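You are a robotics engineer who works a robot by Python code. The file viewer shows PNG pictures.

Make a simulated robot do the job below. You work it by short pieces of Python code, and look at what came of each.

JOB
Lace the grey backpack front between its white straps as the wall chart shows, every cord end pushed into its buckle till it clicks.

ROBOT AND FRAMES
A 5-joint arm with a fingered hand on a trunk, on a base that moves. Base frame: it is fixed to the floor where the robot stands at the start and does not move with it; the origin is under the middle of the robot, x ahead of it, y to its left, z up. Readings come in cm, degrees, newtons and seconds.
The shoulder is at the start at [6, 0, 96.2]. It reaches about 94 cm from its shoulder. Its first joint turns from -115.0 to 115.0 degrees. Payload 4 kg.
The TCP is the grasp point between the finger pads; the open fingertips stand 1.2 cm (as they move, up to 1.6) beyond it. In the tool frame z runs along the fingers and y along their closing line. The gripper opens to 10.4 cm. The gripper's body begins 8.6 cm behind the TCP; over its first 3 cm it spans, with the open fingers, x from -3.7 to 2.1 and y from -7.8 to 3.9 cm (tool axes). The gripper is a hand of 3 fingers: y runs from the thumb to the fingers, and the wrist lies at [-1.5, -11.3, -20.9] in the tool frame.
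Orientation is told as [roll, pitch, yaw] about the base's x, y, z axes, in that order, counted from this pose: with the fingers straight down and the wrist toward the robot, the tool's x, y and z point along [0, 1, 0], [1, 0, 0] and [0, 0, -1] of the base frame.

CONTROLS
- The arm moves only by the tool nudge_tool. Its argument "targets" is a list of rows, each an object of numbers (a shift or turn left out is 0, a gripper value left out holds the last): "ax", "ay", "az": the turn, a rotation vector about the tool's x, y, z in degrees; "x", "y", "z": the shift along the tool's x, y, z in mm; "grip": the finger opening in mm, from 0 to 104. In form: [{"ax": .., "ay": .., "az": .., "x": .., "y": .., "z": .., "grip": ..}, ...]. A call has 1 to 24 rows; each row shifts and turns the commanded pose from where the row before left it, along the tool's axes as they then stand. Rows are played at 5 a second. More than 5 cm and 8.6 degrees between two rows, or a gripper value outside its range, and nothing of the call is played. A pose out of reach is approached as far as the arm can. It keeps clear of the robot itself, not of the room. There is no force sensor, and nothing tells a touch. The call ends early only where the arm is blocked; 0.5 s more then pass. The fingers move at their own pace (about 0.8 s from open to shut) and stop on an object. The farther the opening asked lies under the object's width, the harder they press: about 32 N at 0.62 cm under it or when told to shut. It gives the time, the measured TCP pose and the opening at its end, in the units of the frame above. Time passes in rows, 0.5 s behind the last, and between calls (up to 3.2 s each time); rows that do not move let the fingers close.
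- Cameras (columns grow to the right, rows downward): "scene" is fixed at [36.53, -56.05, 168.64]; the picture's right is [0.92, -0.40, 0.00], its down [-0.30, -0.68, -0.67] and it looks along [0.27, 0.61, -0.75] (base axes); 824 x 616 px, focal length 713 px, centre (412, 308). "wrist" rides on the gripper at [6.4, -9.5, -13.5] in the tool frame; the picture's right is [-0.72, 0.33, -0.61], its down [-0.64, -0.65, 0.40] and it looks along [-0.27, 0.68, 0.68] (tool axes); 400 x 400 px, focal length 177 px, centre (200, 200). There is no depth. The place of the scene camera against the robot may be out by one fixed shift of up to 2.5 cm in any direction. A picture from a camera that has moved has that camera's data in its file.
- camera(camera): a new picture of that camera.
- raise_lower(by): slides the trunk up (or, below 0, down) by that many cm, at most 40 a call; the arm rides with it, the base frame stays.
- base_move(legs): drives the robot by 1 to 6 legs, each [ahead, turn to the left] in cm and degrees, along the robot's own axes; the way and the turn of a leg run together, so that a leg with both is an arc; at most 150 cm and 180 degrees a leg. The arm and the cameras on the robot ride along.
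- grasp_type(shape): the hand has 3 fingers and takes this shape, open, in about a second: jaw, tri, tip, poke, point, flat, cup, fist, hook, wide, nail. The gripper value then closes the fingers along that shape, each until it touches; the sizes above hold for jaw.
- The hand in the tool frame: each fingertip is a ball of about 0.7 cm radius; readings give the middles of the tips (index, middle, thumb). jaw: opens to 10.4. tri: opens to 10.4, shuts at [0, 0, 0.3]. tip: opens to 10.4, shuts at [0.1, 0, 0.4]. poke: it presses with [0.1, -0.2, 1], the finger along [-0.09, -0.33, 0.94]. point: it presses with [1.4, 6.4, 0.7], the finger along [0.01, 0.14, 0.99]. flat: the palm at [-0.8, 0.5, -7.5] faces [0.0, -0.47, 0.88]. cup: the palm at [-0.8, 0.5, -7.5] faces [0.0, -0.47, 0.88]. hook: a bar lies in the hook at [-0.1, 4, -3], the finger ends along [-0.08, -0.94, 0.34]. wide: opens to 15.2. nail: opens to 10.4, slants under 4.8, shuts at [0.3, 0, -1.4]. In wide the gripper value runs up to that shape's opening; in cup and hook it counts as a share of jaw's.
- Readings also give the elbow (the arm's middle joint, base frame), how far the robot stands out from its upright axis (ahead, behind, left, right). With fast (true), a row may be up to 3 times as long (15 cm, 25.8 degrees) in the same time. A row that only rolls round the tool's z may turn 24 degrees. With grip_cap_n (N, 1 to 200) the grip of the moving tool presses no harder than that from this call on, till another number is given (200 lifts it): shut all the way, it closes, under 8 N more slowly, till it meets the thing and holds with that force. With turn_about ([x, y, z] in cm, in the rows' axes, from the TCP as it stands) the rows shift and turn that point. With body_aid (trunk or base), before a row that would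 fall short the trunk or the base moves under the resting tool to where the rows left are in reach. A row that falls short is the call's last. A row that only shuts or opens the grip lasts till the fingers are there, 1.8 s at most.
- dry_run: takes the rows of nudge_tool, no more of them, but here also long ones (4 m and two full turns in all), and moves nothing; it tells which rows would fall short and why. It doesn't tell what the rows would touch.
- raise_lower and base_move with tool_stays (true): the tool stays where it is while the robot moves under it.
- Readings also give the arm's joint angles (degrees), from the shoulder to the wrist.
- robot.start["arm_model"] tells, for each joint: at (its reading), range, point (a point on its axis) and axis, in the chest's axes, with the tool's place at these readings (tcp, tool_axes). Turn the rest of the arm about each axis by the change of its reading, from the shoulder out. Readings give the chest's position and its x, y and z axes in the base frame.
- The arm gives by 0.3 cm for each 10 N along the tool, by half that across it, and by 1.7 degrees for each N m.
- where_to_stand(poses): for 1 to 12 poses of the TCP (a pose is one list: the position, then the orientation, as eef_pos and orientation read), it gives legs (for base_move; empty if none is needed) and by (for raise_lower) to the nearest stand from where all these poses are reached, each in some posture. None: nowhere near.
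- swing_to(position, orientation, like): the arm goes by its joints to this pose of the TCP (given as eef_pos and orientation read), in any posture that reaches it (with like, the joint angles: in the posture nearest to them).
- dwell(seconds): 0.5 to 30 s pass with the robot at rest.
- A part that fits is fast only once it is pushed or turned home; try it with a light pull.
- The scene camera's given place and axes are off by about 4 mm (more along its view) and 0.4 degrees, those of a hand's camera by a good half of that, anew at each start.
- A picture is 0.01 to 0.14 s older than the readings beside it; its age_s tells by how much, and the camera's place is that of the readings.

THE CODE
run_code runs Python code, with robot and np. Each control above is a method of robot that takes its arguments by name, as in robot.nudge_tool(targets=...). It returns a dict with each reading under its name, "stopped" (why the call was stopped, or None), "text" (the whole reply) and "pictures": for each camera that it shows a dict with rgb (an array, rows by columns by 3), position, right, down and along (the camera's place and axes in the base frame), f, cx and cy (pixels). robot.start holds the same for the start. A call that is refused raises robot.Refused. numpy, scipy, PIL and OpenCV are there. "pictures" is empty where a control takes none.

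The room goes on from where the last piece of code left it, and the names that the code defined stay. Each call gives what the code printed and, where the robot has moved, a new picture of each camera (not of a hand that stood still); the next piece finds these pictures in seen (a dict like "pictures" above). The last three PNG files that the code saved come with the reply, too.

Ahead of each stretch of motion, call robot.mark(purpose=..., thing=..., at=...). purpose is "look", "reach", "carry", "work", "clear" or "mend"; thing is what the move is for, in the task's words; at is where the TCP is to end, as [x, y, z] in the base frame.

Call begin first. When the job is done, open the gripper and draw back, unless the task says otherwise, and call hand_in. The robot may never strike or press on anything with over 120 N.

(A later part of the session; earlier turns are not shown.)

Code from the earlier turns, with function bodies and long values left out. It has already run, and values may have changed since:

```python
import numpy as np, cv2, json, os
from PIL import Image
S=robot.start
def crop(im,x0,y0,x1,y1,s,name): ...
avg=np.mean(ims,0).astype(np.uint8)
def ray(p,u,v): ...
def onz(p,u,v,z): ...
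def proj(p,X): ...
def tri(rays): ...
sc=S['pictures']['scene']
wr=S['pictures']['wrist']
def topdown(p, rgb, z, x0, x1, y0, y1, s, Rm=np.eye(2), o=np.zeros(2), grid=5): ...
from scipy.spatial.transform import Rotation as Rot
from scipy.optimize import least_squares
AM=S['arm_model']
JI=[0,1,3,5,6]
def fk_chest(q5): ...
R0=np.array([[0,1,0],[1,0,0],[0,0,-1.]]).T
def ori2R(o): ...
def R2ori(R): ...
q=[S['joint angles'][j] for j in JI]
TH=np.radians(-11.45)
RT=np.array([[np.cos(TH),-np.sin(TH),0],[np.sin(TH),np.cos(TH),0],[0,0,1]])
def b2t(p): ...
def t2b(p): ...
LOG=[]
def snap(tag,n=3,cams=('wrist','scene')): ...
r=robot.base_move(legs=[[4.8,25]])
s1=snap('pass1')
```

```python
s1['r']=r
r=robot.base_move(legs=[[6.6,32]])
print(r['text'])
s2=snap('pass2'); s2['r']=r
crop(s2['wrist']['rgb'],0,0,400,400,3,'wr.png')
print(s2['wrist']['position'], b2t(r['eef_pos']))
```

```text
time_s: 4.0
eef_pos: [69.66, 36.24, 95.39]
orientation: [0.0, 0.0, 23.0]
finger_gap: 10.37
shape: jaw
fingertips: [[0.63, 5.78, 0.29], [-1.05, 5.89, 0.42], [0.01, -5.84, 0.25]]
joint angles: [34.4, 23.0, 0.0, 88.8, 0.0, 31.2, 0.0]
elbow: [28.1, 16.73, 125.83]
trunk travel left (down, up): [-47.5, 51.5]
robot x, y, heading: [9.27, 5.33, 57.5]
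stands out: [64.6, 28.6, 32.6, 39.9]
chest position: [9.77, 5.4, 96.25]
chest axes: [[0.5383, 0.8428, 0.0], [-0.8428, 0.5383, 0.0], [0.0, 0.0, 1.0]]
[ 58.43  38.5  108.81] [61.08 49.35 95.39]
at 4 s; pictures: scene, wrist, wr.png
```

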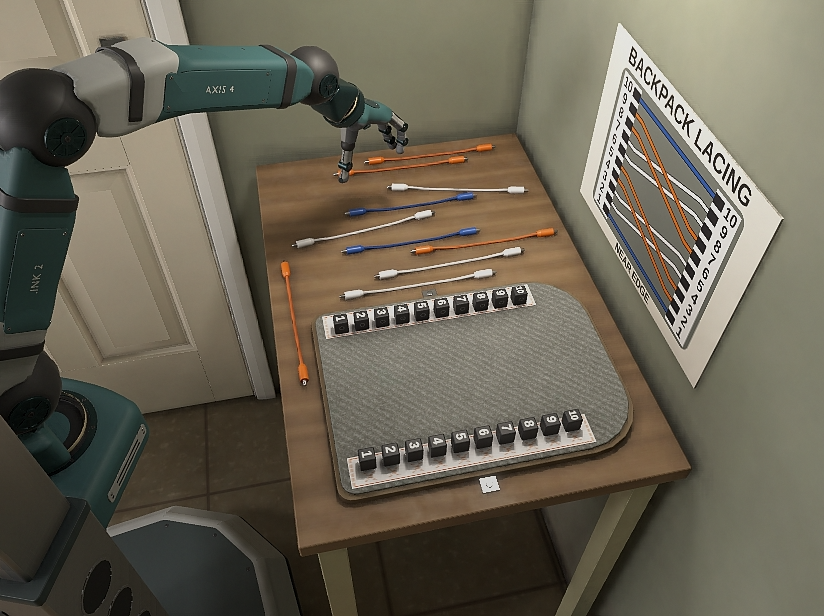

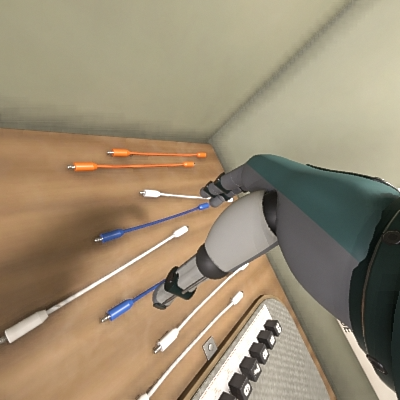

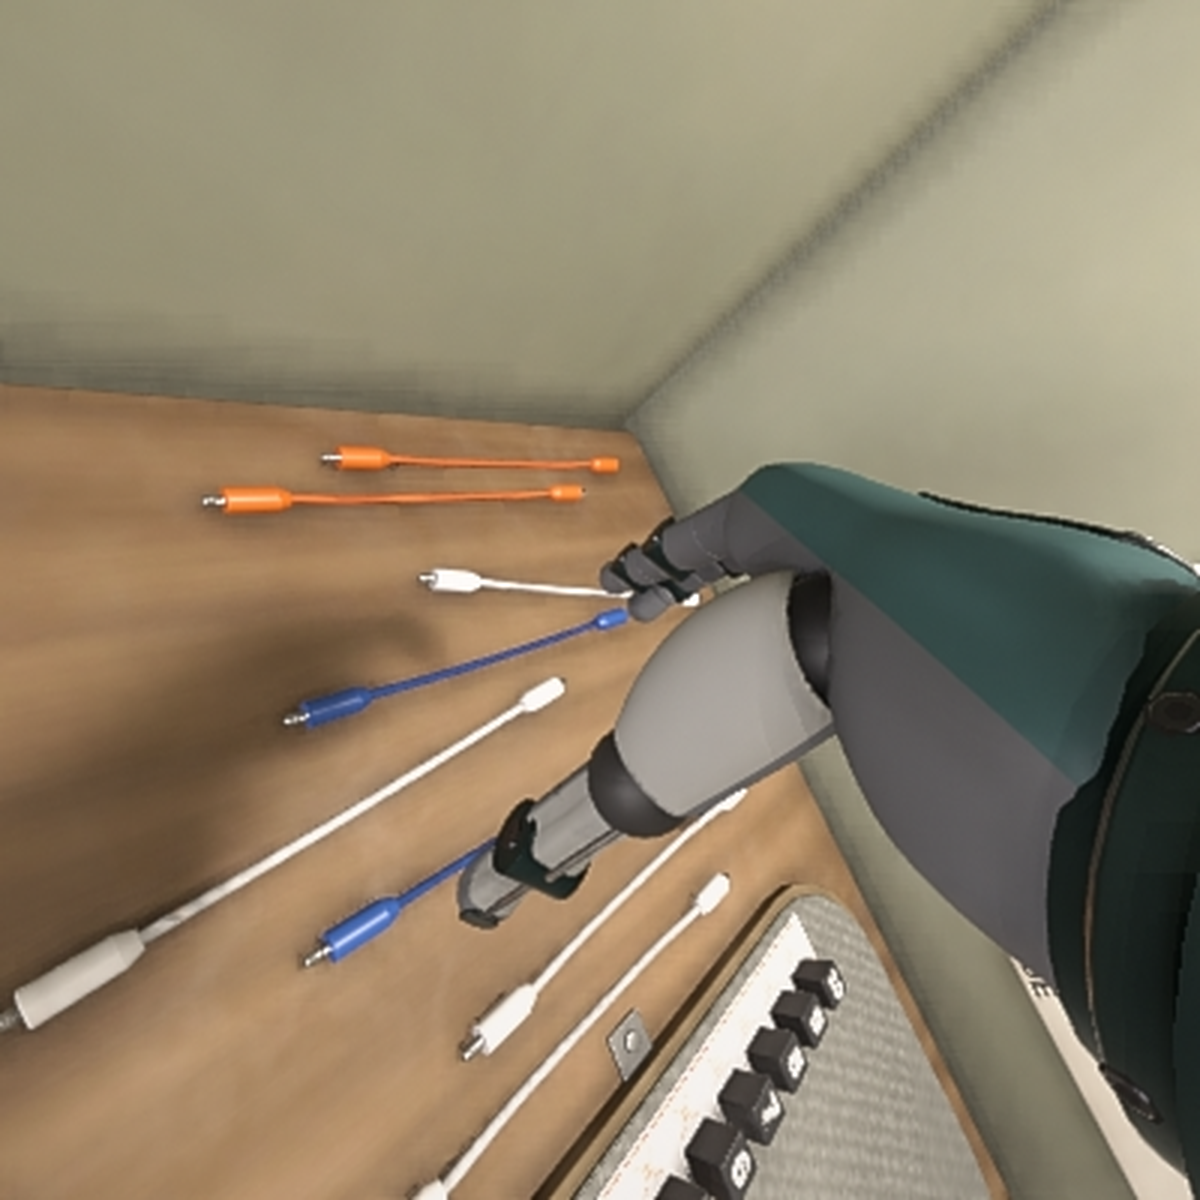

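```python
from PIL import ImageDraw
def zoom(rgb,x0,y0,x1,y1,s,name=None,pts=None,step=10,lines=None,gain=1.0,gamma=1.0):
    x0,y0,x1,y1=[int(round(a)) for a in (x0,y0,x1,y1)]
    pad=np.pad(rgb,((300,300),(300,300),(0,0)))
    a=pad[y0+300:y1+300,x0+300:x1+300]
    a=(np.clip((a/255.)**gamma*gain,0,1)*255).astype(np.uint8)
    c=Image.fromarray(a).resize(((x1-x0)*s,(y1-y0)*s),Image.BICUBIC)
    d=ImageDraw.Draw(c)
    if step:
        for x in range(-(-x0//step)*step,x1,step):
            d.line([((x-x0)*s,0),((x-x0)*s,6)],fill=(255,255,0)); d.text(((x-x0)*s+2,6),str(x),fill=(255,255,0))
        for y in range(-(-y0//step)*step,y1,step):
            d.line([(0,(y-y0)*s),(6,(y-y0)*s)],fill=(255,255,0)); d.text((8,(y-y0)*s-5),str(y),fill=(255,255,0))
    for L in (lines or []):
        col=L[1]; d.line([((u-x0)*s,(v-y0)*s) for u,v in L[0]],fill=col,width=1)
    for p in (pts or []):
        u,v=(p[0]-x0)*s,(p[1]-y0)*s; col=p[2] if len(p)>2 else (0,255,0)
        d.line([(u-4,v),(u+4,v)],fill=col);d.line([(u,v-4),(u,v+4)],fill=col)
    if name: c.save(name)
    return c
def blob(rgb,u,v,kind,rad=14,s=4):
    # centroid of the connected blob near u,v (upsampled)
    x0,y0=max(0,int(u-rad)),max(0,int(v-rad)); a=rgb[y0:int(v+rad)+1,x0:int(u+rad)+1].astype(np.float32)
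    a=cv2.resize(a,None,fx=s,fy=s,interpolation=cv2.INTER_CUBIC)
    R_,G_,B_=a[...,0],a[...,1],a[...,2]
    if kind=='o': m=(R_-G_*1.45>5)&(R_-B_>70)
    elif kind=='b': m=(B_-R_>0)
    elif kind=='w': m=(B_>135)&(B_>0.78*R_)
    m=m.astype(np.uint8)
    dt=cv2.distanceTransform(m,cv2.DIST_L2,5); k=max(1,int(dt.max()*0.7))
    m=cv2.morphologyEx(m,cv2.MORPH_OPEN,cv2.getStructuringElement(cv2.MORPH_ELLIPSE,(2*k+1,2*k+1)))
    n,l,st,c=cv2.connectedComponentsWithStats(m)
    c=c[1:]; c=(c+.5)/s+[x0,y0]; i=np.argmin(np.linalg.norm(c-[u,v],axis=1)); return c[i]
def digit(rgb,u,v,rad):
    yy,xx=np.mgrid[:rgb.shape[0],:rgb.shape[1]]+.5
    g=rgb.astype(float).mean(2)
    for it in range(3):
        m=(xx-u)**2+(yy-v)**2<rad**2
        w=np.clip(g-85,0,None)*m; u,v=(w*xx).sum()/w.sum(),(w*yy).sum()/w.sum()
    return np.array([u,v])
SC=snap('scene_clear',n=10,cams=('scene',))['scene']
zoom(SC['rgb'],315,275,545,345,6,'c1.png',gamma=0.7)
zoom(SC['rgb'],340,400,605,495,6,'c2.png',gamma=0.7)
zoom(s1['wrist']['rgb'],0,115,125,225,10,'wr.png',gamma=0.8)
```

```text
at 4 s; pictures: c1.png, c2.png, wr.png
```

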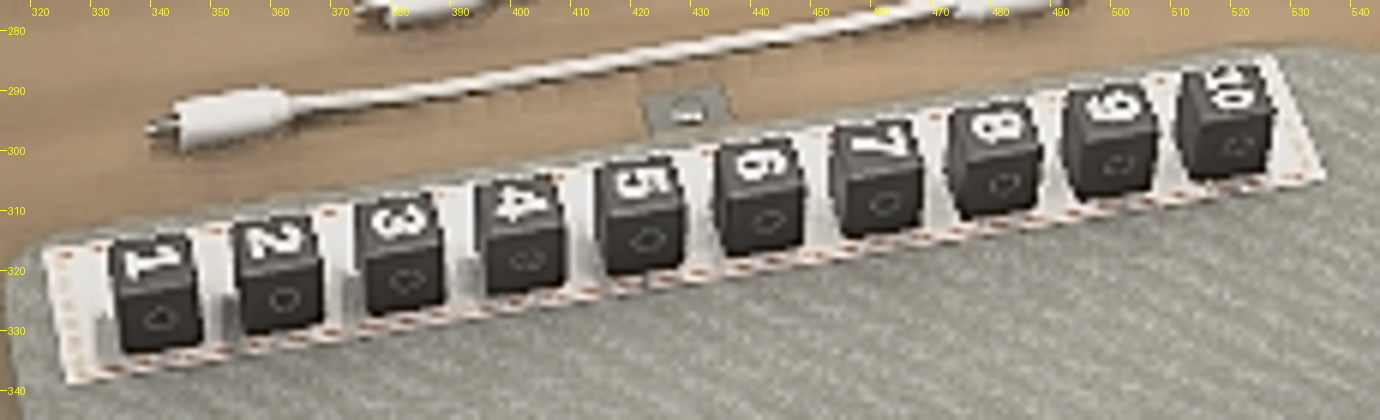

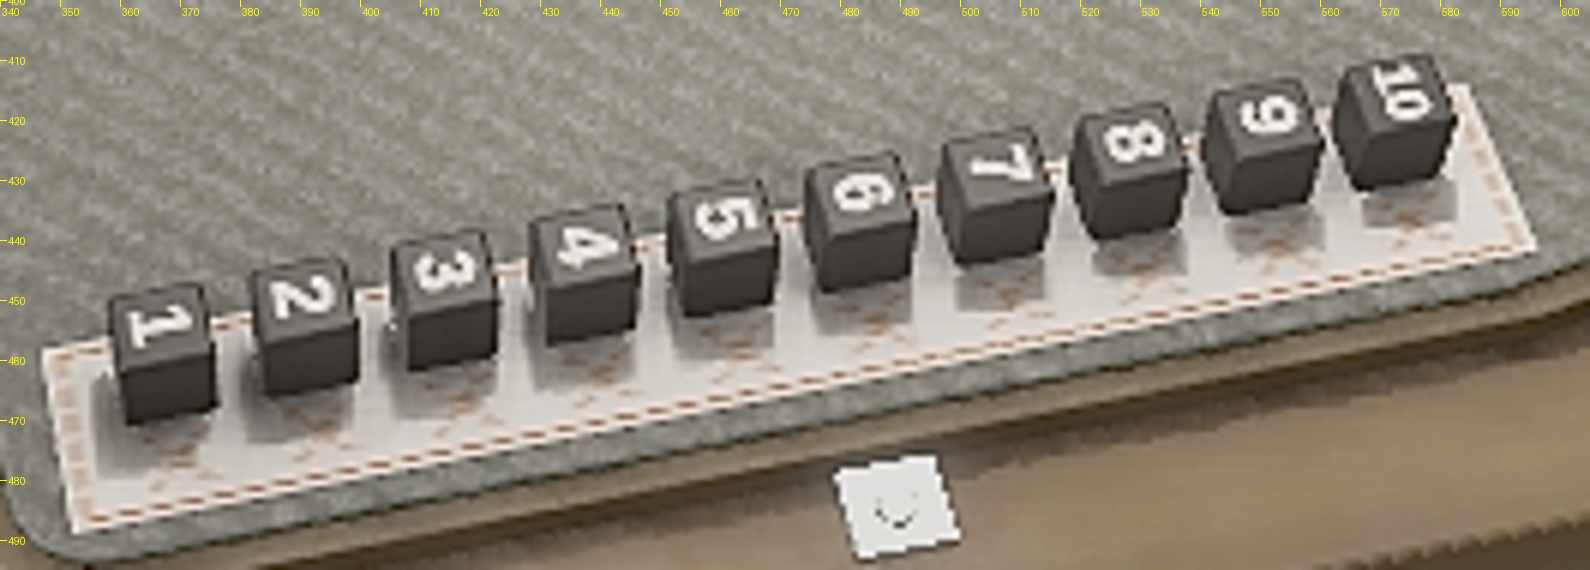

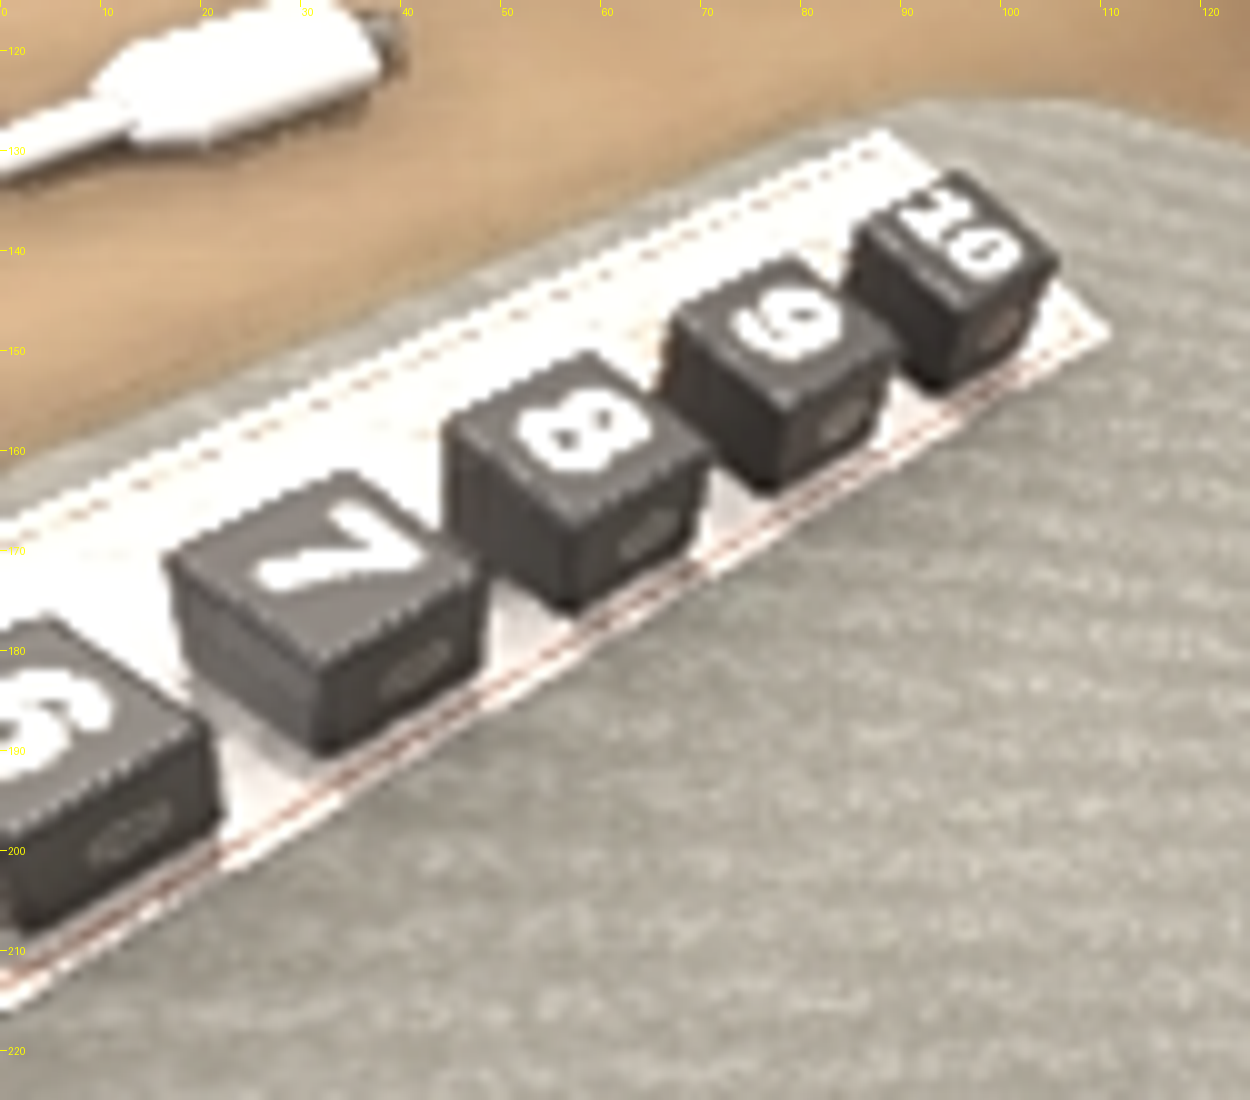

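```python
def tipsW(r):
    R=ori2R(r['orientation']); return np.array(r['eef_pos'])+np.array(r['fingertips'])@R.T
def mont(ims,name,cols=None):
    cols=cols or len(ims); w=max(i.width for i in ims);h=max(i.height for i in ims)
    M=Image.new('RGB',(w*cols,h*(-(-len(ims)//cols))))
    for k,i in enumerate(ims): M.paste(i,((k%cols)*w,(k//cols)*h))
    M.save(name)
mont([zoom(s1['wrist']['rgb'],105,290,205,400,8,gamma=0.7),zoom(s2['wrist']['rgb'],190,290,300,400,8,gamma=0.7)],'wr.png')
ims=[]
for s_ in (s1,s2):
    uv=proj(sc,tipsW(s_['r'])); c=uv.mean(0); print(uv)
    ims.append(zoom(s_['scene']['rgb'],c[0]-75,c[1]-35,c[0]+45,c[1]+35,10,pts=uv,gamma=0.7))
mont(ims,'c1.png',1)
def wcam_tool(s_):
    R=ori2R(s_['r']['orientation']);p=np.array(s_['r']['eef_pos']);w=s_['wrist']
    return (w['position']-p)@R,np.array([w['right'],w['down'],w['along']])@R
for s_ in LOG[:3]: print(*wcam_tool(s_))
uv=proj(s1['wrist'],tipsW(s1['r']))
zoom(s1['wrist']['rgb'],140,160,260,320,8,'c2.png',pts=uv,gamma=0.7); print(uv)
```

```text
[[542.01 324.32]
 [547.15 334.05]
 [461.09 343.75]]
Traceback (most recent call last):
  File "code8", line 13, in <module>
    ims.append(zoom(s_['scene']['rgb'],c[0]-75,c[1]-35,c[0]+45,c[1]+35,10,pts=uv,gamma=0.7))
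               ~~~~^^^^^^^^^^^^^^^^^^^^^^^^^^^^^^^^^^^^^^^^^^^^^^^^^^^^^^^^^^^^^^^^^^^^^^^^
  File "code7", line 17, in zoom
    for p in (pts or []):
              ^^^^^^^^^
ValueError: The truth value of an array with more than one element is ambiguous. Use a.any() or a.all()
at 4 s; pictures: wr.png
```

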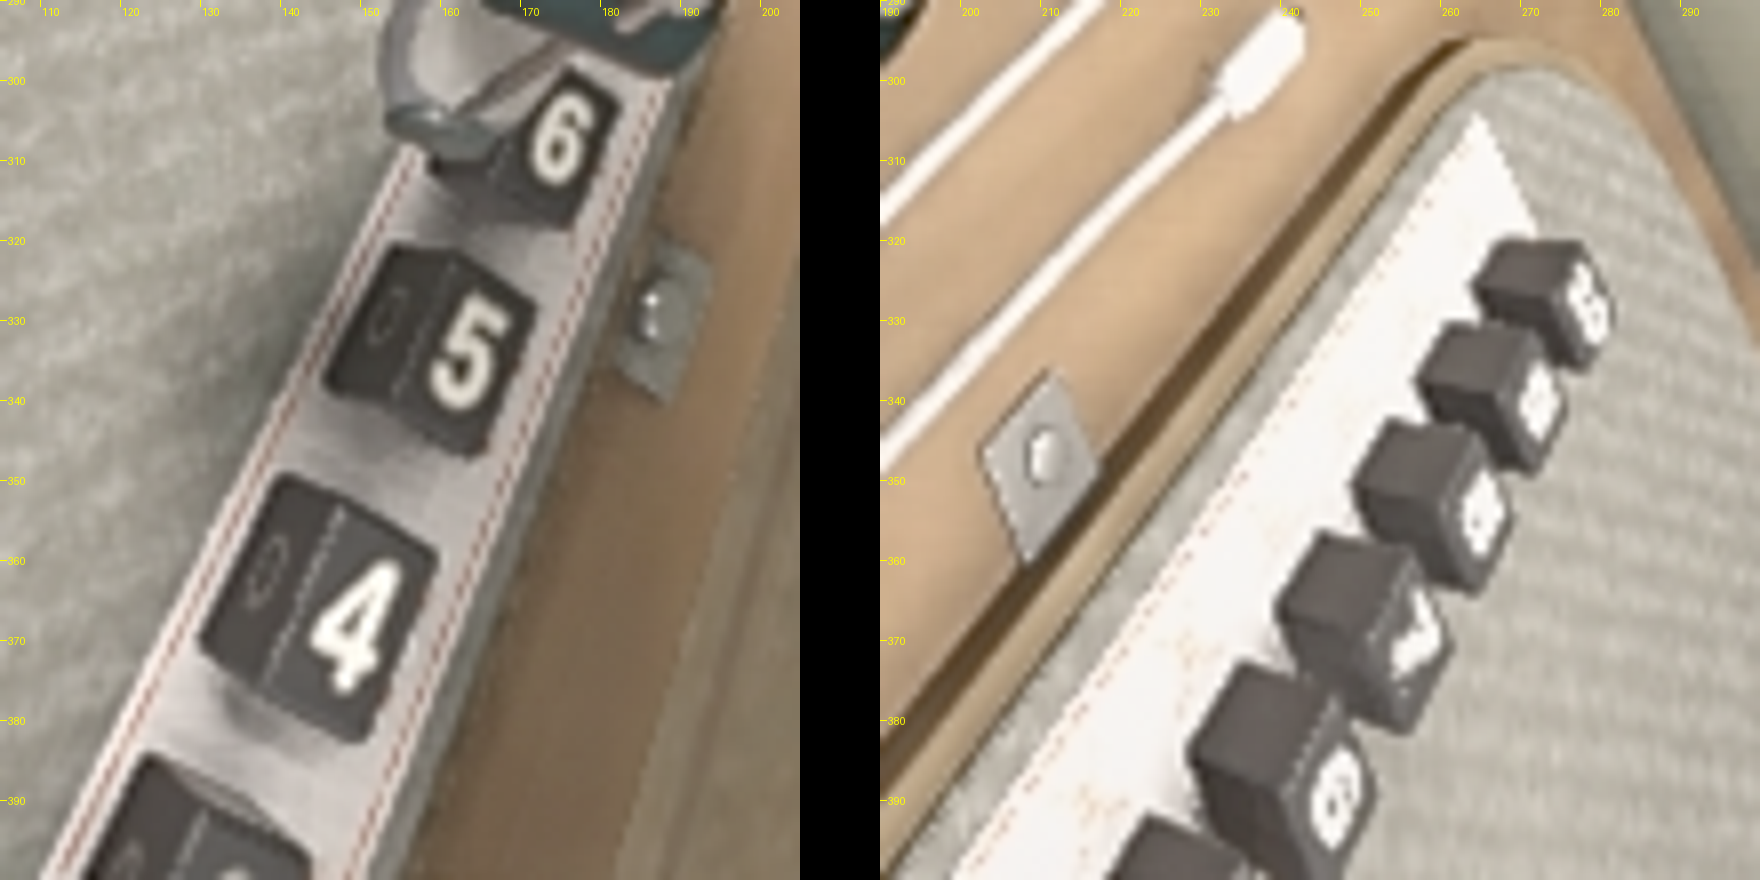

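```python
ims=[]
for s_ in (s1,s2):
    uv=proj(sc,tipsW(s_['r'])); c=uv.mean(0); print(uv)
    ims.append(zoom(s_['scene']['rgb'],c[0]-75,c[1]-35,c[0]+45,c[1]+35,10,pts=list(uv),gamma=0.7))
mont(ims,'c1.png',1)
def wcam_tool(s_):
    R=ori2R(s_['r']['orientation']);p=np.array(s_['r']['eef_pos']);w=s_['wrist']
    return (w['position']-p)@R,np.array([w['right'],w['down'],w['along']])@R
np.set_printoptions(precision=3)
for s_ in LOG[:3]: print(*wcam_tool(s_))
uv=proj(s1['wrist'],tipsW(s1['r']))
zoom(s1['wrist']['rgb'],140,160,260,320,8,'c2.png',pts=list(uv),gamma=0.7); print(uv)
```

```text
[[542.01 324.32]
 [547.15 334.05]
 [461.09 343.75]]
[[395.44 148.16]
 [402.89 152.54]
 [348.63 180.16]]
[  6.445  -9.491 -13.58 ] [[-0.72   0.327 -0.612]
 [-0.64  -0.652  0.405]
 [-0.267  0.684  0.679]]
[  6.442  -9.372 -13.55 ] [[-0.72   0.326 -0.612]
 [-0.64  -0.654  0.405]
 [-0.268  0.683  0.679]]
[  6.468  -9.454 -13.42 ] [[-0.72   0.326 -0.613]
 [-0.64  -0.654  0.404]
 [-0.269  0.683  0.679]]
[[205.372 195.128]
 [214.634 203.779]
 [165.093 296.751]]
at 4 s; pictures: c1.png, c2.png
```

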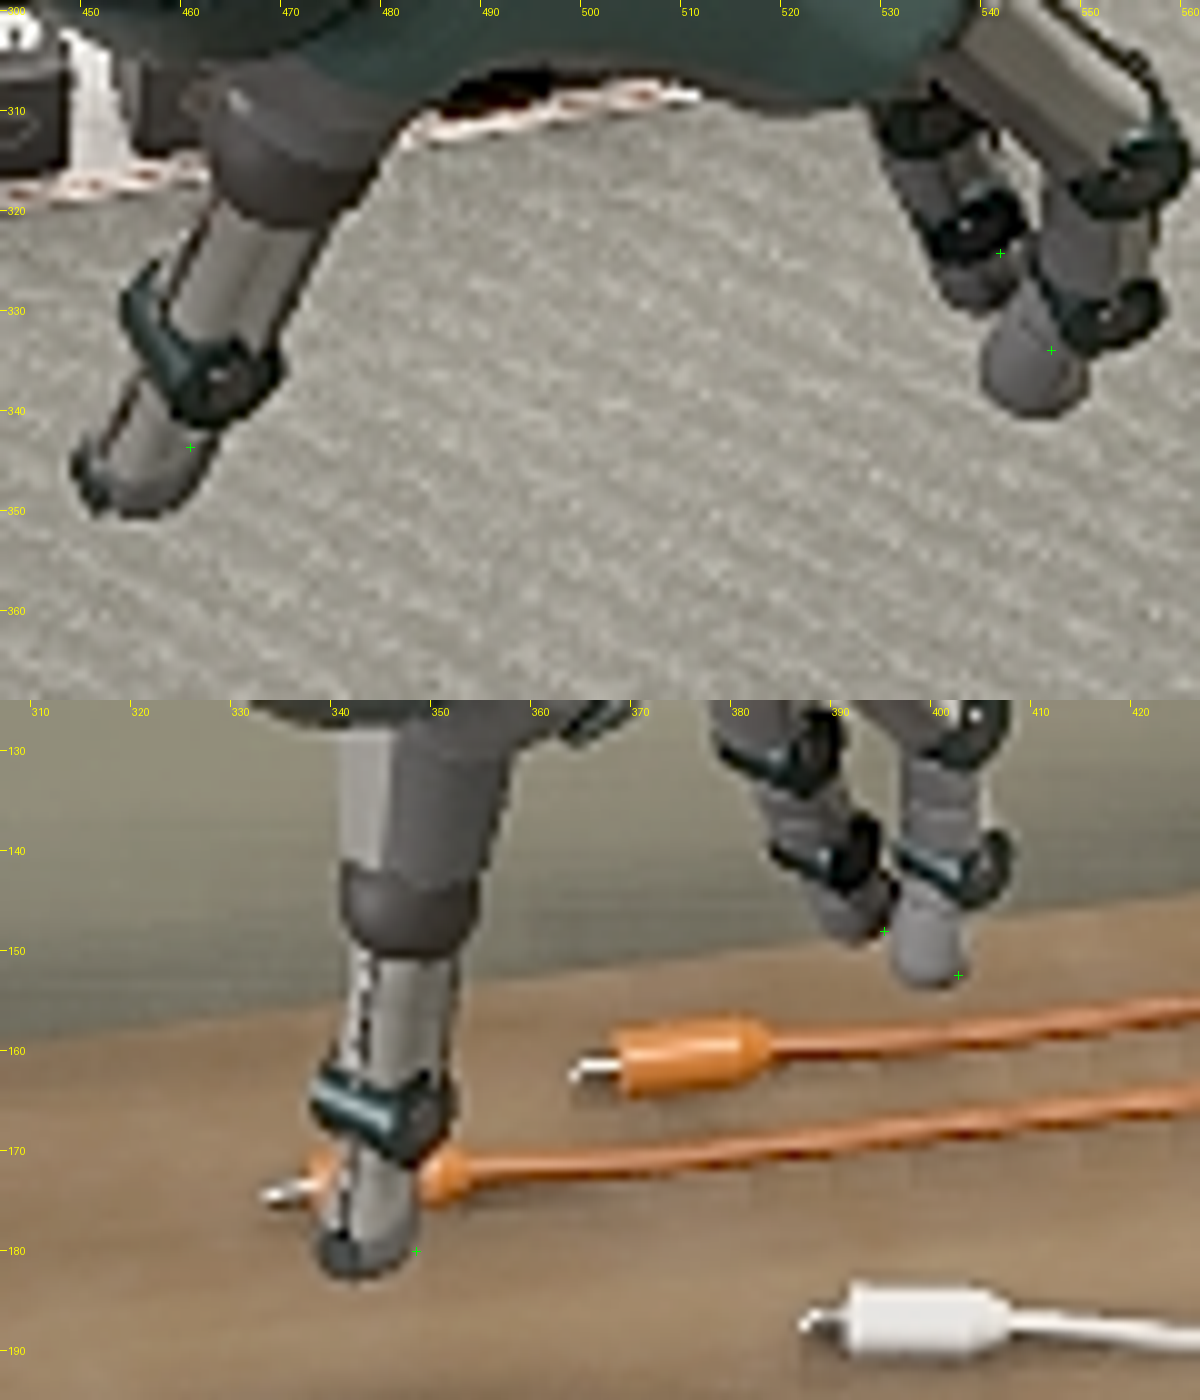

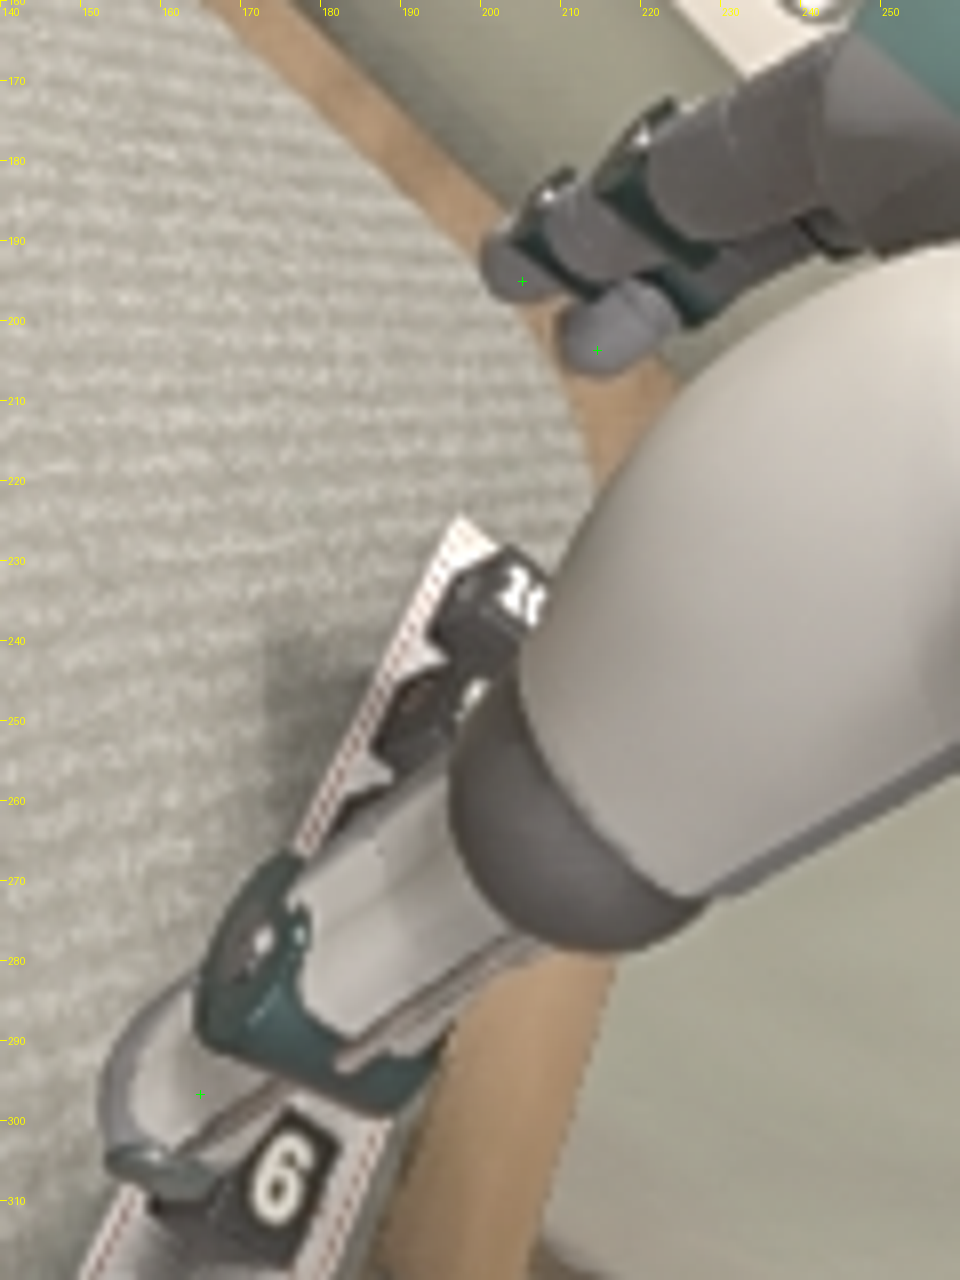

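```python
import copy
OBS=[]  # (cam dict, kind 'scene'/'wrist', name, u, v, sigma)
def add(cam,kind,name,uv,sig=0.5): OBS.append((cam,kind,name,float(uv[0]),float(uv[1]),sig))
Lr=[(341.8,327.8),(362.5,324.8),(382.7,321.7),(402.8,318.3),(423.0,315.0),(442.8,311.7),(462.5,308.8),(482.2,305.5),(501.7,302.3),(521.2,299.3)]
for i,uv in enumerate(Lr): add(sc,'scene',('ring','L',i+1),uv,0.3)
for n,uv in {('L',0,1):(322.3,316.2),('L',0,0):(326.5,339.0),('L',1,1):(527.0,284.2),('L',1,0):(536.2,304.8),('R',0,0):(347.0,458.2),('R',0,1):(352.7,489.0),('R',1,0):(584.3,414.0),('R',1,1):(596.3,441.3)}.items(): add(sc,'scene',('strap',)+n,uv,0.5)
w1,w2=s1['wrist'],s2['wrist']
add(w1,'wrist',('strap','L',1,1),(88.6,127.8));add(w1,'wrist',('strap','L',1,0),(111.2,148.2));add(w1,'wrist',('strap','R',1,0),(197.5,224.0));add(w2,'wrist',('strap','L',1,1),(264.7,303.5))
for i,uv in {6:(12.8,198.3),7:(42.0,181.2),8:(65.0,168.3),9:(84.2,156.6),10:(100,147.8)}.items(): add(w1,'wrist',('ring','L',i),uv,0.4)
add(w1,'wrist',('ring','R',5),(153.3,329.2),0.4);add(w1,'wrist',('ring','R',4),(138.2,361.5),0.4)
# digits
dL={1:(340.5,318.5),2:(360.5,315),3:(381.5,311.8),4:(402,308.5),5:(422,305),6:(442,302),7:(463,298.8),8:(481,295.8),9:(500.3,292.5),10:(519.3,289.7)}
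dR={1:(366.3,454.5),2:(390.5,449.5),3:(414,445),4:(438,440.8),5:(461,436.3),6:(484,432),7:(507.5,427.3),8:(529,423.5),9:(551.3,419.2),10:(573.5,415.3)}
for i in range(1,11):
    add(sc,'scene',('dig','R',i),digit(SC['rgb'],*dR[i],6.0 if i<10 else 6.5),0.3)
    add(sc,'scene',('dig','L',i),dL[i],0.5)
for i,(u,v,rr) in {7:(35,170.5,10),8:(58.3,158,7),9:(78.5,147.3,6),10:(96,138.3,6)}.items(): add(w1,'wrist',('dig','L',i),digit(w1['rgb'],u,v,rr) if i>7 else (35,170.7),0.5)
for i,(u,v,rr) in {6:(175,307.5,6),5:(163.3,334.3,7.5),4:(149.8,368,9)}.items(): add(w1,'wrist',('dig','R',i),digit(w1['rgb'],u,v,rr),0.5)
for i,uv in {6:(247.2,388.2),7:(256.8,369.2),8:(265.3,354),9:(272.3,340.3),10:(278.5,328)}.items(): add(w2,'wrist',('dig','L',i),uv,0.5)
# plugs
PL={'O4n':('o',(376,160.5),(121,153)),'O4f':('o',(484,147.5),(201.5,155)),'O3n':('o',(345,173),(85,166.5)),'O3f':('o',(456,160),(189,164)),
'W4n':('w',(399,187),(152,193.5)),'B2n':('b',(357,211.5),(111,235.5)),'B2f':('b',(466,196),(203.5,206.5)),'W3f':('w',(424,214.5),(181,231.5)),'W3n':('w',(304,243),(27,326)),
'B1n':('b',(354,249.5),(120,309)),'W2n':('w',(387,274),(167,339)),'W1f':('w',(483,273.5),(237.5,298))}
for n,(k,a,b) in PL.items():
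    add(sc,'scene',('plug',n),blob(avg,*a,k),0.4); add(w2,'wrist',('plug',n),blob(w2['rgb'],*b,k,rad=28 if n=='W3n' else 18),0.6)
for n,(k,a,b) in {'O2f':('o',(545,232.5),(62,66)),'W2f':('w',(512,251.5),(41,89.5)),'W1f':('w',None,(24,122))}.items():
    if a: add(sc,'scene',('plug',n),blob(avg,*a,k),0.4)
    add(w1,'wrist',('plug',n),blob(w1['rgb'],*b,k,rad=18),0.6)
for s_,L in ((s1,[(540.0,325.7),(545.3,335.5),(456.5,345.3)]),(s2,[(392.5,145.3),(399.8,150.0),(344.2,178.3)])):
    for X,uv in zip(tipsW(s_['r']),L): add(sc,'scene',('fix',tuple(X)),uv,1.0)
for X,uv in list(zip(tipsW(s1['r']),[(205.0,193.0),(214.6,201.8)])): add(w1,'wrist',('fix',tuple(X)),uv,1.0)
def corr(p,d):
    # d: shift (3) and turn (3, deg) in the camera's own axes
    A=np.array([p['right'],p['down'],p['along']],float).T
    u,_,vt=np.linalg.svd(A);A=u@vt
    A2=A@Rot.from_rotvec(np.radians(d[3:6])).as_matrix()
    return dict(p,position=np.array(p['position'])+A@d[:3],right=A2[:,0],down=A2[:,1],along=A2[:,2])
PN=['cx','cy','yaw','pitch','half','zs','zring','ztop','dig','sl0','sl1','si','so','zplug']
P0=dict(cx=68,cy=2,yaw=-11.45,pitch=3.3,half=11.2,zs=81,zring=82.2,ztop=83.4,dig=1.1,sl0=-17.5,sl1=17.5,si=10.5,so=15,zplug=80.7)
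def packpt(P,x,y,z):
    a=np.radians(P['yaw']); return np.array([P['cx']+x*np.cos(a)-y*np.sin(a),P['cy']+x*np.sin(a)+y*np.cos(a),z])
def solve():
    plugs=sorted({o[2][1] for o in OBS if o[2][0]=='plug'})
    x0=np.r_[np.zeros(12),[P0[k] for k in PN],np.zeros(20)]
    for n in plugs:
        o=[o for o in OBS if o[2]==('plug',n)][0]; x0=np.r_[x0,onz(o[0],o[3],o[4],80.7)[:2]]
    def pt(x,name):
        P=dict(zip(PN,x[12:12+len(PN)]));k=12+len(PN)
        if name[0]=='fix': return np.array(name[1])
        if name[0]=='plug': i=plugs.index(name[1]); return np.r_[x[k+20+2*i:k+22+2*i],P['zplug']]
        sg=1 if name[1]=='L' else -1
        if name[0]=='ring': return packpt(P,(name[2]-5.5)*P['pitch'],sg*P['half'],P['zring'])
        if name[0]=='dig': dd=x[k+2*(name[2]-1):k+2*name[2]]; return packpt(P,(name[2]-5.5)*P['pitch']+dd[0],sg*(P['half']+P['dig'])+dd[1],P['ztop'])
        if name[0]=='strap': return packpt(P,P['sl1'] if name[2] else P['sl0'],sg*(P['so'] if name[3] else P['si']),P['zs'])
    def res(x):
        out=[]
        for cam,kind,name,u,v,sig in OBS:
            c=corr(cam,x[:6] if kind=='scene' else x[6:12]); out+=list((proj(c,pt(x,name))-[u,v])/sig)
        k=12+len(PN)
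        return np.r_[out,x[:3]/1.5,x[3:6]/0.3,x[6:9]/0.2,x[9:12]/0.2,x[k:k+20]/0.07]
    so=least_squares(res,x0,loss='soft_l1')
    x=so.x; cov=np.linalg.inv(so.jac.T@so.jac); sd=np.sqrt(np.diag(cov))
    print('scene',x[:6],'wrist',x[6:12]); print('sd',sd[:12])
    P=dict(zip(PN,x[12:12+len(PN)])); print({k:(round(P[k],2),round(sd[12+i],2)) for i,k in enumerate(PN)})
    rr=res(x)[:2*len(OBS)].reshape(-1,2); print('rms',np.sqrt((rr**2).mean()))
    for o,e in zip(OBS,rr):
        if np.abs(e).max()>1.8: print(o[1],o[2],e*o[5])
    return x[:6],x[6:12],P,{n:pt(x,('plug',n)) for n in plugs}
DS,DW,P,PLUG=solve()
```

```text
scene [ 0.64  -0.711  1.281 -0.391 -0.039 -0.251] wrist [ 0.093  0.274  0.012  0.078 -0.098 -0.388]
sd [0.219 0.219 0.237 0.116 0.114 0.086 0.088 0.083 0.088 0.138 0.139 0.072]
{'cx': (np.float64(67.81), np.float64(0.08)), 'cy': (np.float64(0.29), np.float64(0.06)), 'yaw': (np.float64(-11.15), np.float64(0.08)), 'pitch': (np.float64(3.22), np.float64(0.01)), 'half': (np.float64(11.03), np.float64(0.05)), 'zs': (np.float64(81.72), np.float64(0.12)), 'zring': (np.float64(83.23), np.float64(0.12)), 'ztop': (np.float64(84.39), np.float64(0.11)), 'dig': (np.float64(1.06), np.float64(0.04)), 'sl0': (np.float64(-17.08), np.float64(0.06)), 'sl1': (np.float64(17.12), np.float64(0.06)), 'si': (np.float64(10.65), np.float64(0.05)), 'so': (np.float64(15.31), np.float64(0.05)), 'zplug': (np.float64(80.78), np.float64(0.12))}
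rms 0.6656870397346484
scene ('plug', 'O4n') [-0.008 -0.814]
wrist ('plug', 'O4n') [-0.092  1.991]
wrist ('plug', 'O4f') [-1.708 -0.119]
scene ('plug', 'O3n') [0.783 0.306]
wrist ('plug', 'O3n') [-1.162 -0.264]
scene ('plug', 'W3n') [-1.127  0.66 ]
at 4 s; pictures: none, as the robot has not moved
```

```python
SCc=corr(sc,DS)
def setframe(P):
    global FO,FR
    a=np.radians(P['yaw']); FR=np.array([[np.cos(a),-np.sin(a),0],[np.sin(a),np.cos(a),0],[0,0,1]]); FO=np.array([P['cx'],P['cy'],0])
setframe(P)
def b2k(p): return (np.array(p,float)-FO)@FR
def k2b(p): return np.array(p,float)@FR.T+FO
def camk(p,kind):
    c=corr(p,DS if kind=='scene' else DW)
    return dict(c,position=b2k(c['position']),right=c['right']@FR,down=c['down']@FR,along=c['along']@FR)
SK=camk(SC,'scene')
Image.fromarray(topdown(SK,SC['rgb'],80.78,-28,30,12,62,24)).save('top.png')
W2K=camk(w2,'wrist')
Image.fromarray(topdown(W2K,w2['rgb'],80.78,-22,10,15,58,30,grid=2)).save('wr.png')
print({n:b2k(v) for n,v in PLUG.items()})
print('shoulder',b2k(np.array(s2['r']['chest position'])+6*np.array(s2['r']['chest axes'][0])))
for s_ in LOG[:3]:
    r=s_['r'];p,R=fk_chest([r['joint angles'][j] for j in JI]); A=np.array(r['chest axes']).T
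    print(np.array(r['eef_pos'])-A@p, r['chest position'],r['robot x, y, heading'])
```

```text
{'B1n': array([-9.479, 30.468, 80.779]), 'B2f': array([13.14 , 40.37 , 80.779]), 'B2n': array([-7.445, 40.205, 80.779]), 'O2f': array([25.115, 27.594, 80.779]), 'O3f': array([14.801, 51.613, 80.779]), 'O3n': array([-7.49 , 51.785, 80.779]), 'O4f': array([20.89 , 54.367, 80.779]), 'O4n': array([-1.037, 54.85 , 80.779]), 'W1f': array([10.935, 20.135, 80.779]), 'W2f': array([17.37 , 24.258, 80.779]), 'W2n': array([-4.921, 23.407, 80.779]), 'W3f': array([ 4.27 , 36.985, 80.779]), 'W3n': array([-17.983,  33.982,  80.779]), 'W4n': array([ 1.592, 45.701, 80.779])}
shoulder [-55.743  -0.619  96.25 ]
[ 0.022 -0.027 96.248] [-0.11, -0.01, 96.13] [-0.09, 0.08, 0.1]
[ 4.651  1.028 96.125] [4.61, 1.08, 96.22] [4.46, 0.98, 24.9]
[ 9.628  5.394 96.23 ] [9.77, 5.4, 96.25] [9.27, 5.33, 57.5]
at 4 s; pictures: top.png, wr.png
```

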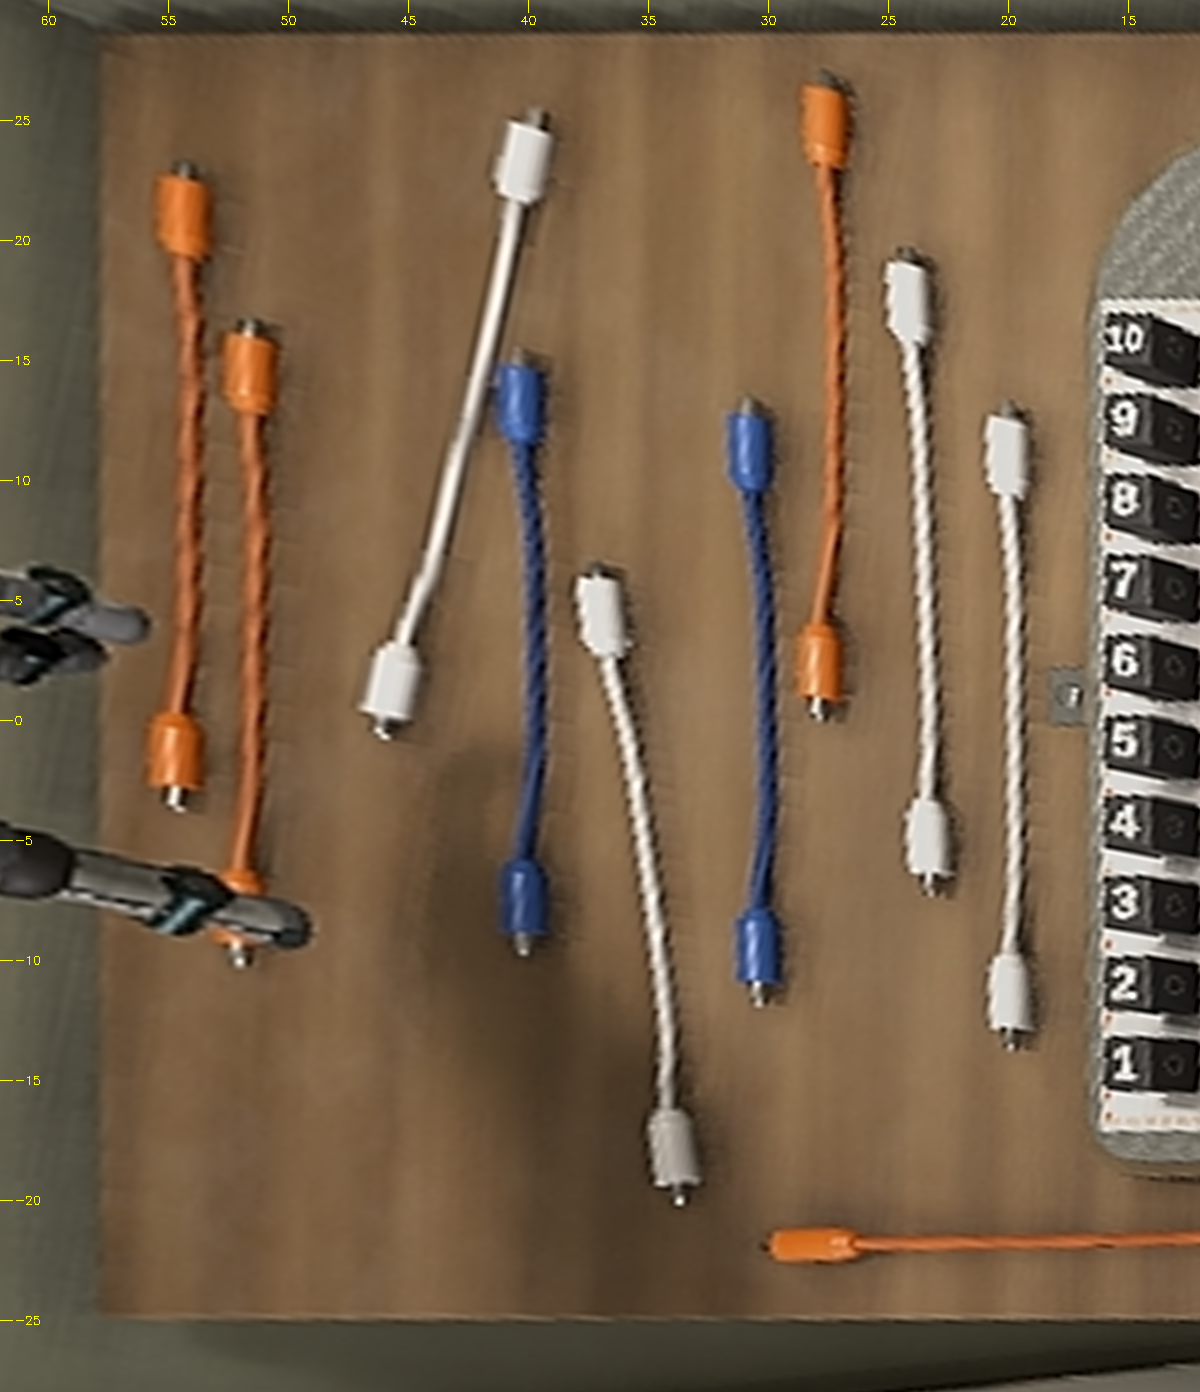

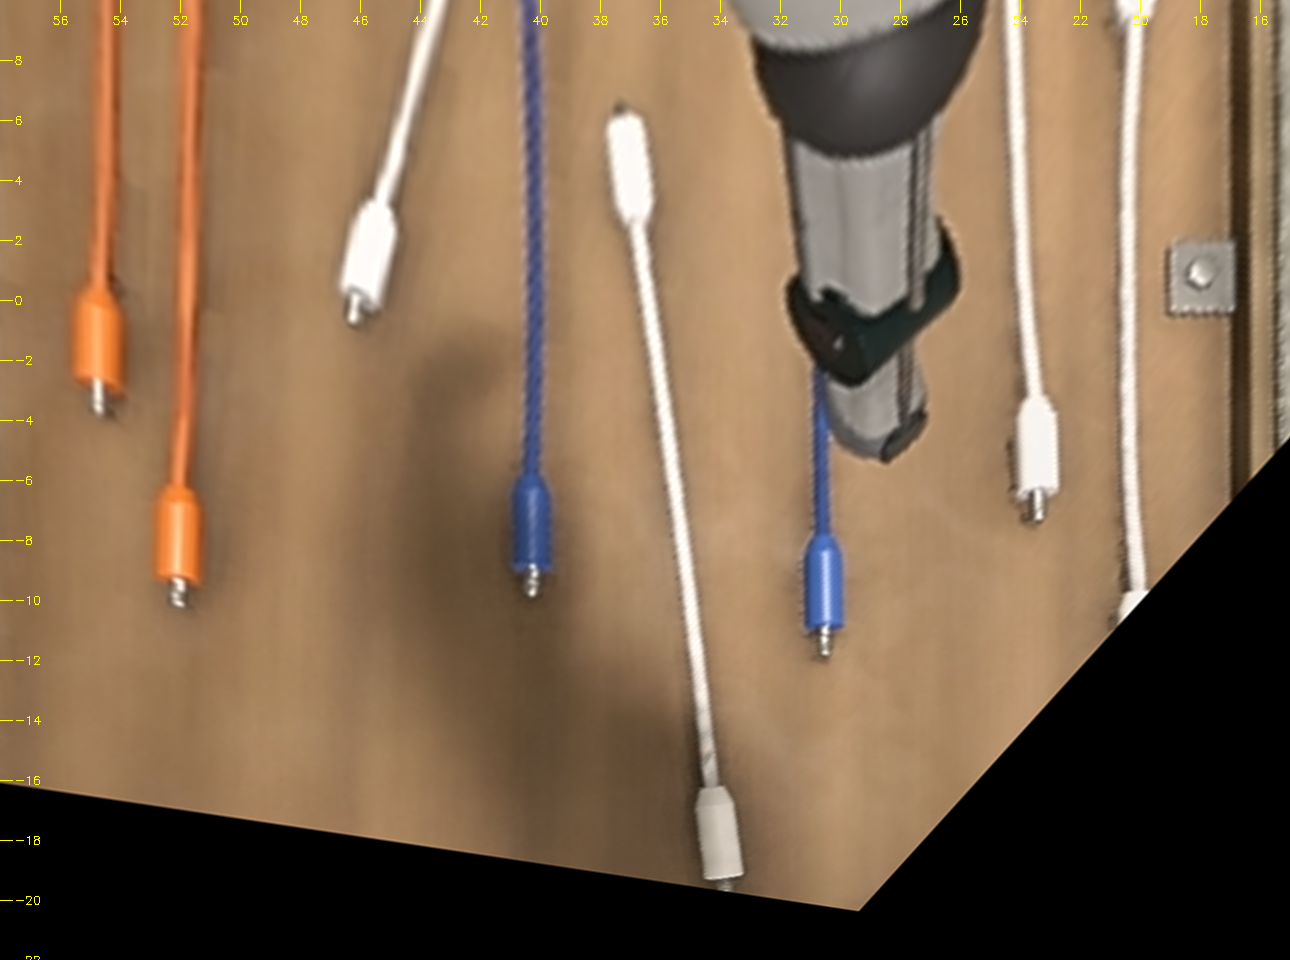

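```python
T0=np.array(AM['tool_axes']).T; u_,_,vt_=np.linalg.svd(T0);T0=u_@vt_
WT=np.array(AM['axis'][6])@T0; WT/=np.linalg.norm(WT); WT[0]=0
TW=(np.array(AM['tcp'])-np.array(AM['point'][5]))@T0
B0=np.degrees(np.arctan2(WT[1],WT[2])); print(WT,TW,B0)
SHB=np.array([9.66,5.39,96.2])+6*np.array([0.5383,0.8428,0])
def Rz(a): return Rot.from_euler('z',a,degrees=True).as_matrix()
def poseR(p,b,rho):
    Ra=Rot.from_euler('y',-(b-B0),degrees=True).as_matrix()@R0@Rot.from_rotvec(WT*np.radians(rho)).as_matrix()
    d=np.array(p[:2])-b2k(SHB)[:2]; e=(Ra@TW)[1]
    psi=np.degrees(np.arctan2(d[1],d[0])-np.arcsin(e/np.linalg.norm(d)))
    return Rz(psi)@Ra
def reach(p,b,rho): return np.linalg.norm(np.array(p)-poseR(p,b,rho)@TW-b2k(SHB))
def solve_y(p,az,tau=0,x0=(37,0)):
    yd=np.array([np.cos(np.radians(az))*np.cos(np.radians(tau)),np.sin(np.radians(az))*np.cos(np.radians(tau)),-np.sin(np.radians(tau))])
    so=least_squares(lambda x:poseR(p,*x)[:,1]-yd,x0,xtol=1e-12,ftol=1e-12,gtol=1e-12); 
    if so.cost>1e-6: print('solve_y miss',so.cost)
    return so.x
def lean(R): return np.degrees(np.arcsin(R[2,0]))   # + : tool x points up
def meas(r): return b2k(r['eef_pos']),FR.T@ori2R(r['orientation'])
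def br_of(p,R,x0=(37,0)):
    so=least_squares(lambda x:Rot.from_matrix(poseR(p,*x).T@R).as_rotvec(),x0); return so.x,np.degrees(np.linalg.norm(so.fun))
ST={}
p_,R_=meas(s2['r']); x_,e_=br_of(p_,R_); print(p_,x_,e_)
ST.update(p=p_,R=R_,b=x_[0],rho=x_[1],grip=104.,r=s2['r'])
from scipy.interpolate import PchipInterpolator
def plan(wps,v=3.5,w=6.5,ease=True,vend=None):
    # wps: list of (x,y,z,beta,rho,grip); smooth path from the commanded state
    K=np.array([np.r_[ST['p'],ST['b'],ST['rho'],ST['grip']]]+[list(a) for a in wps],float)
    d=np.diff(K,axis=0); L=np.maximum(np.maximum(np.linalg.norm(d[:,:3],axis=1)/v,np.hypot(d[:,3],d[:,4])/w),1e-3)
    t=np.r_[0,np.cumsum(L)]; f=PchipInterpolator(t,K)
    tt=np.linspace(0,t[-1],400); Q=f(tt); Rs=Rot.from_matrix([poseR(q[:3],q[3],q[4]) for q in Q])
    ds=np.maximum(np.linalg.norm(np.diff(Q[:,:3],axis=0),axis=1)/v,np.degrees((Rs[:-1].inv()*Rs[1:]).magnitude())/w)+1e-9
    s=np.r_[0,np.cumsum(ds)]
    if ease and s[-1]>1.5:
        n=int(np.ceil(s[-1]+1.2)); wt=np.ones(n); wt[0]=0.55; wt[-1]=0.35
        if n>3: wt[-2]=0.8
        while wt.sum()<s[-1]: wt=np.insert(wt,1,1.)
    else: wt=np.ones(max(1,int(np.ceil(s[-1]-1e-6))))
    ss=np.cumsum(wt)/wt.sum()*s[-1]
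    return f(np.interp(ss,s,tt))
def torows(Q,p,R):
    rows=[]
    for q in Q:
        R2=poseR(q[:3],q[3],q[4]); d=(q[:3]-p)@R*10; a=np.degrees(Rot.from_matrix(R.T@R2).as_rotvec())
        rows.append(dict(x=float(d[0]),y=float(d[1]),z=float(d[2]),ax=float(a[0]),ay=float(a[1]),az=float(a[2]),grip=float(np.clip(q[5],0,104))))
        p,R=q[:3].copy(),R2
    return rows,p,R
def play(Q,**kw):
    Q=np.array(Q,float)
    for i in range(0,len(Q),24):
        rows,p,R=torows(Q[i:i+24],ST['p'],ST['R'])
        r=robot.nudge_tool(targets=rows,**kw); q=Q[i:i+24][-1]
        ST.update(p=p,R=R,b=q[3],rho=q[4],grip=q[5],r=r)
        if r['stopped']: print('STOPPED',r['stopped']); print(r['text']); break
    pm,Rm=meas(r)
    print('t',r['time_s'],'cmd',ST['p'],'err',pm-ST['p'],'rot err',np.degrees(Rot.from_matrix(ST['R'].T@Rm).as_rotvec()),'gap',r['finger_gap'],r['fingertips'])
    return r
def go(wps,v=3.5,w=6.5,ease=True,**kw): return play(plan(wps,v,w,ease),**kw)
def dry(wps,v=3.5,w=6.5):
    Q=plan(wps,v,w); rows,_,_=torows(Q[:24],ST['p'],ST['R']); print(len(Q),robot.dry_run(targets=rows)['text'])
def mark(purpose,thing,p): robot.mark(purpose=purpose,thing=thing,at=[round(float(a),1) for a in k2b(p[:3])])
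p=np.array([1.3,45.75,85.5]); b,rho=solve_y(p,69,0); R=poseR(p,b,rho); print(b,rho,lean(R),reach(p,b,rho)); print(R)
dry([[*p,b,rho,30]])
```

```text
[0.    0.602 0.799] [ 1.511 11.346 20.921] 36.998690978192705
[-5.138 35.634 95.39 ] [36.999  0.036] 0.026512752600543008
43.572961510922795 -37.62529714430137 -24.88513953185829 60.7352454592774
[[-0.847  0.358  0.393]
 [ 0.325  0.934 -0.151]
 [-0.421 -0.    -0.907]]
8 every row is in reach
fingertips at the last pose, as now bent (base frame): [[80.7, 50.0, 84.9], [82.1, 49.3, 85.5], [74.9, 39.9, 85.3]]
at 4 s; pictures: scene, wrist
```

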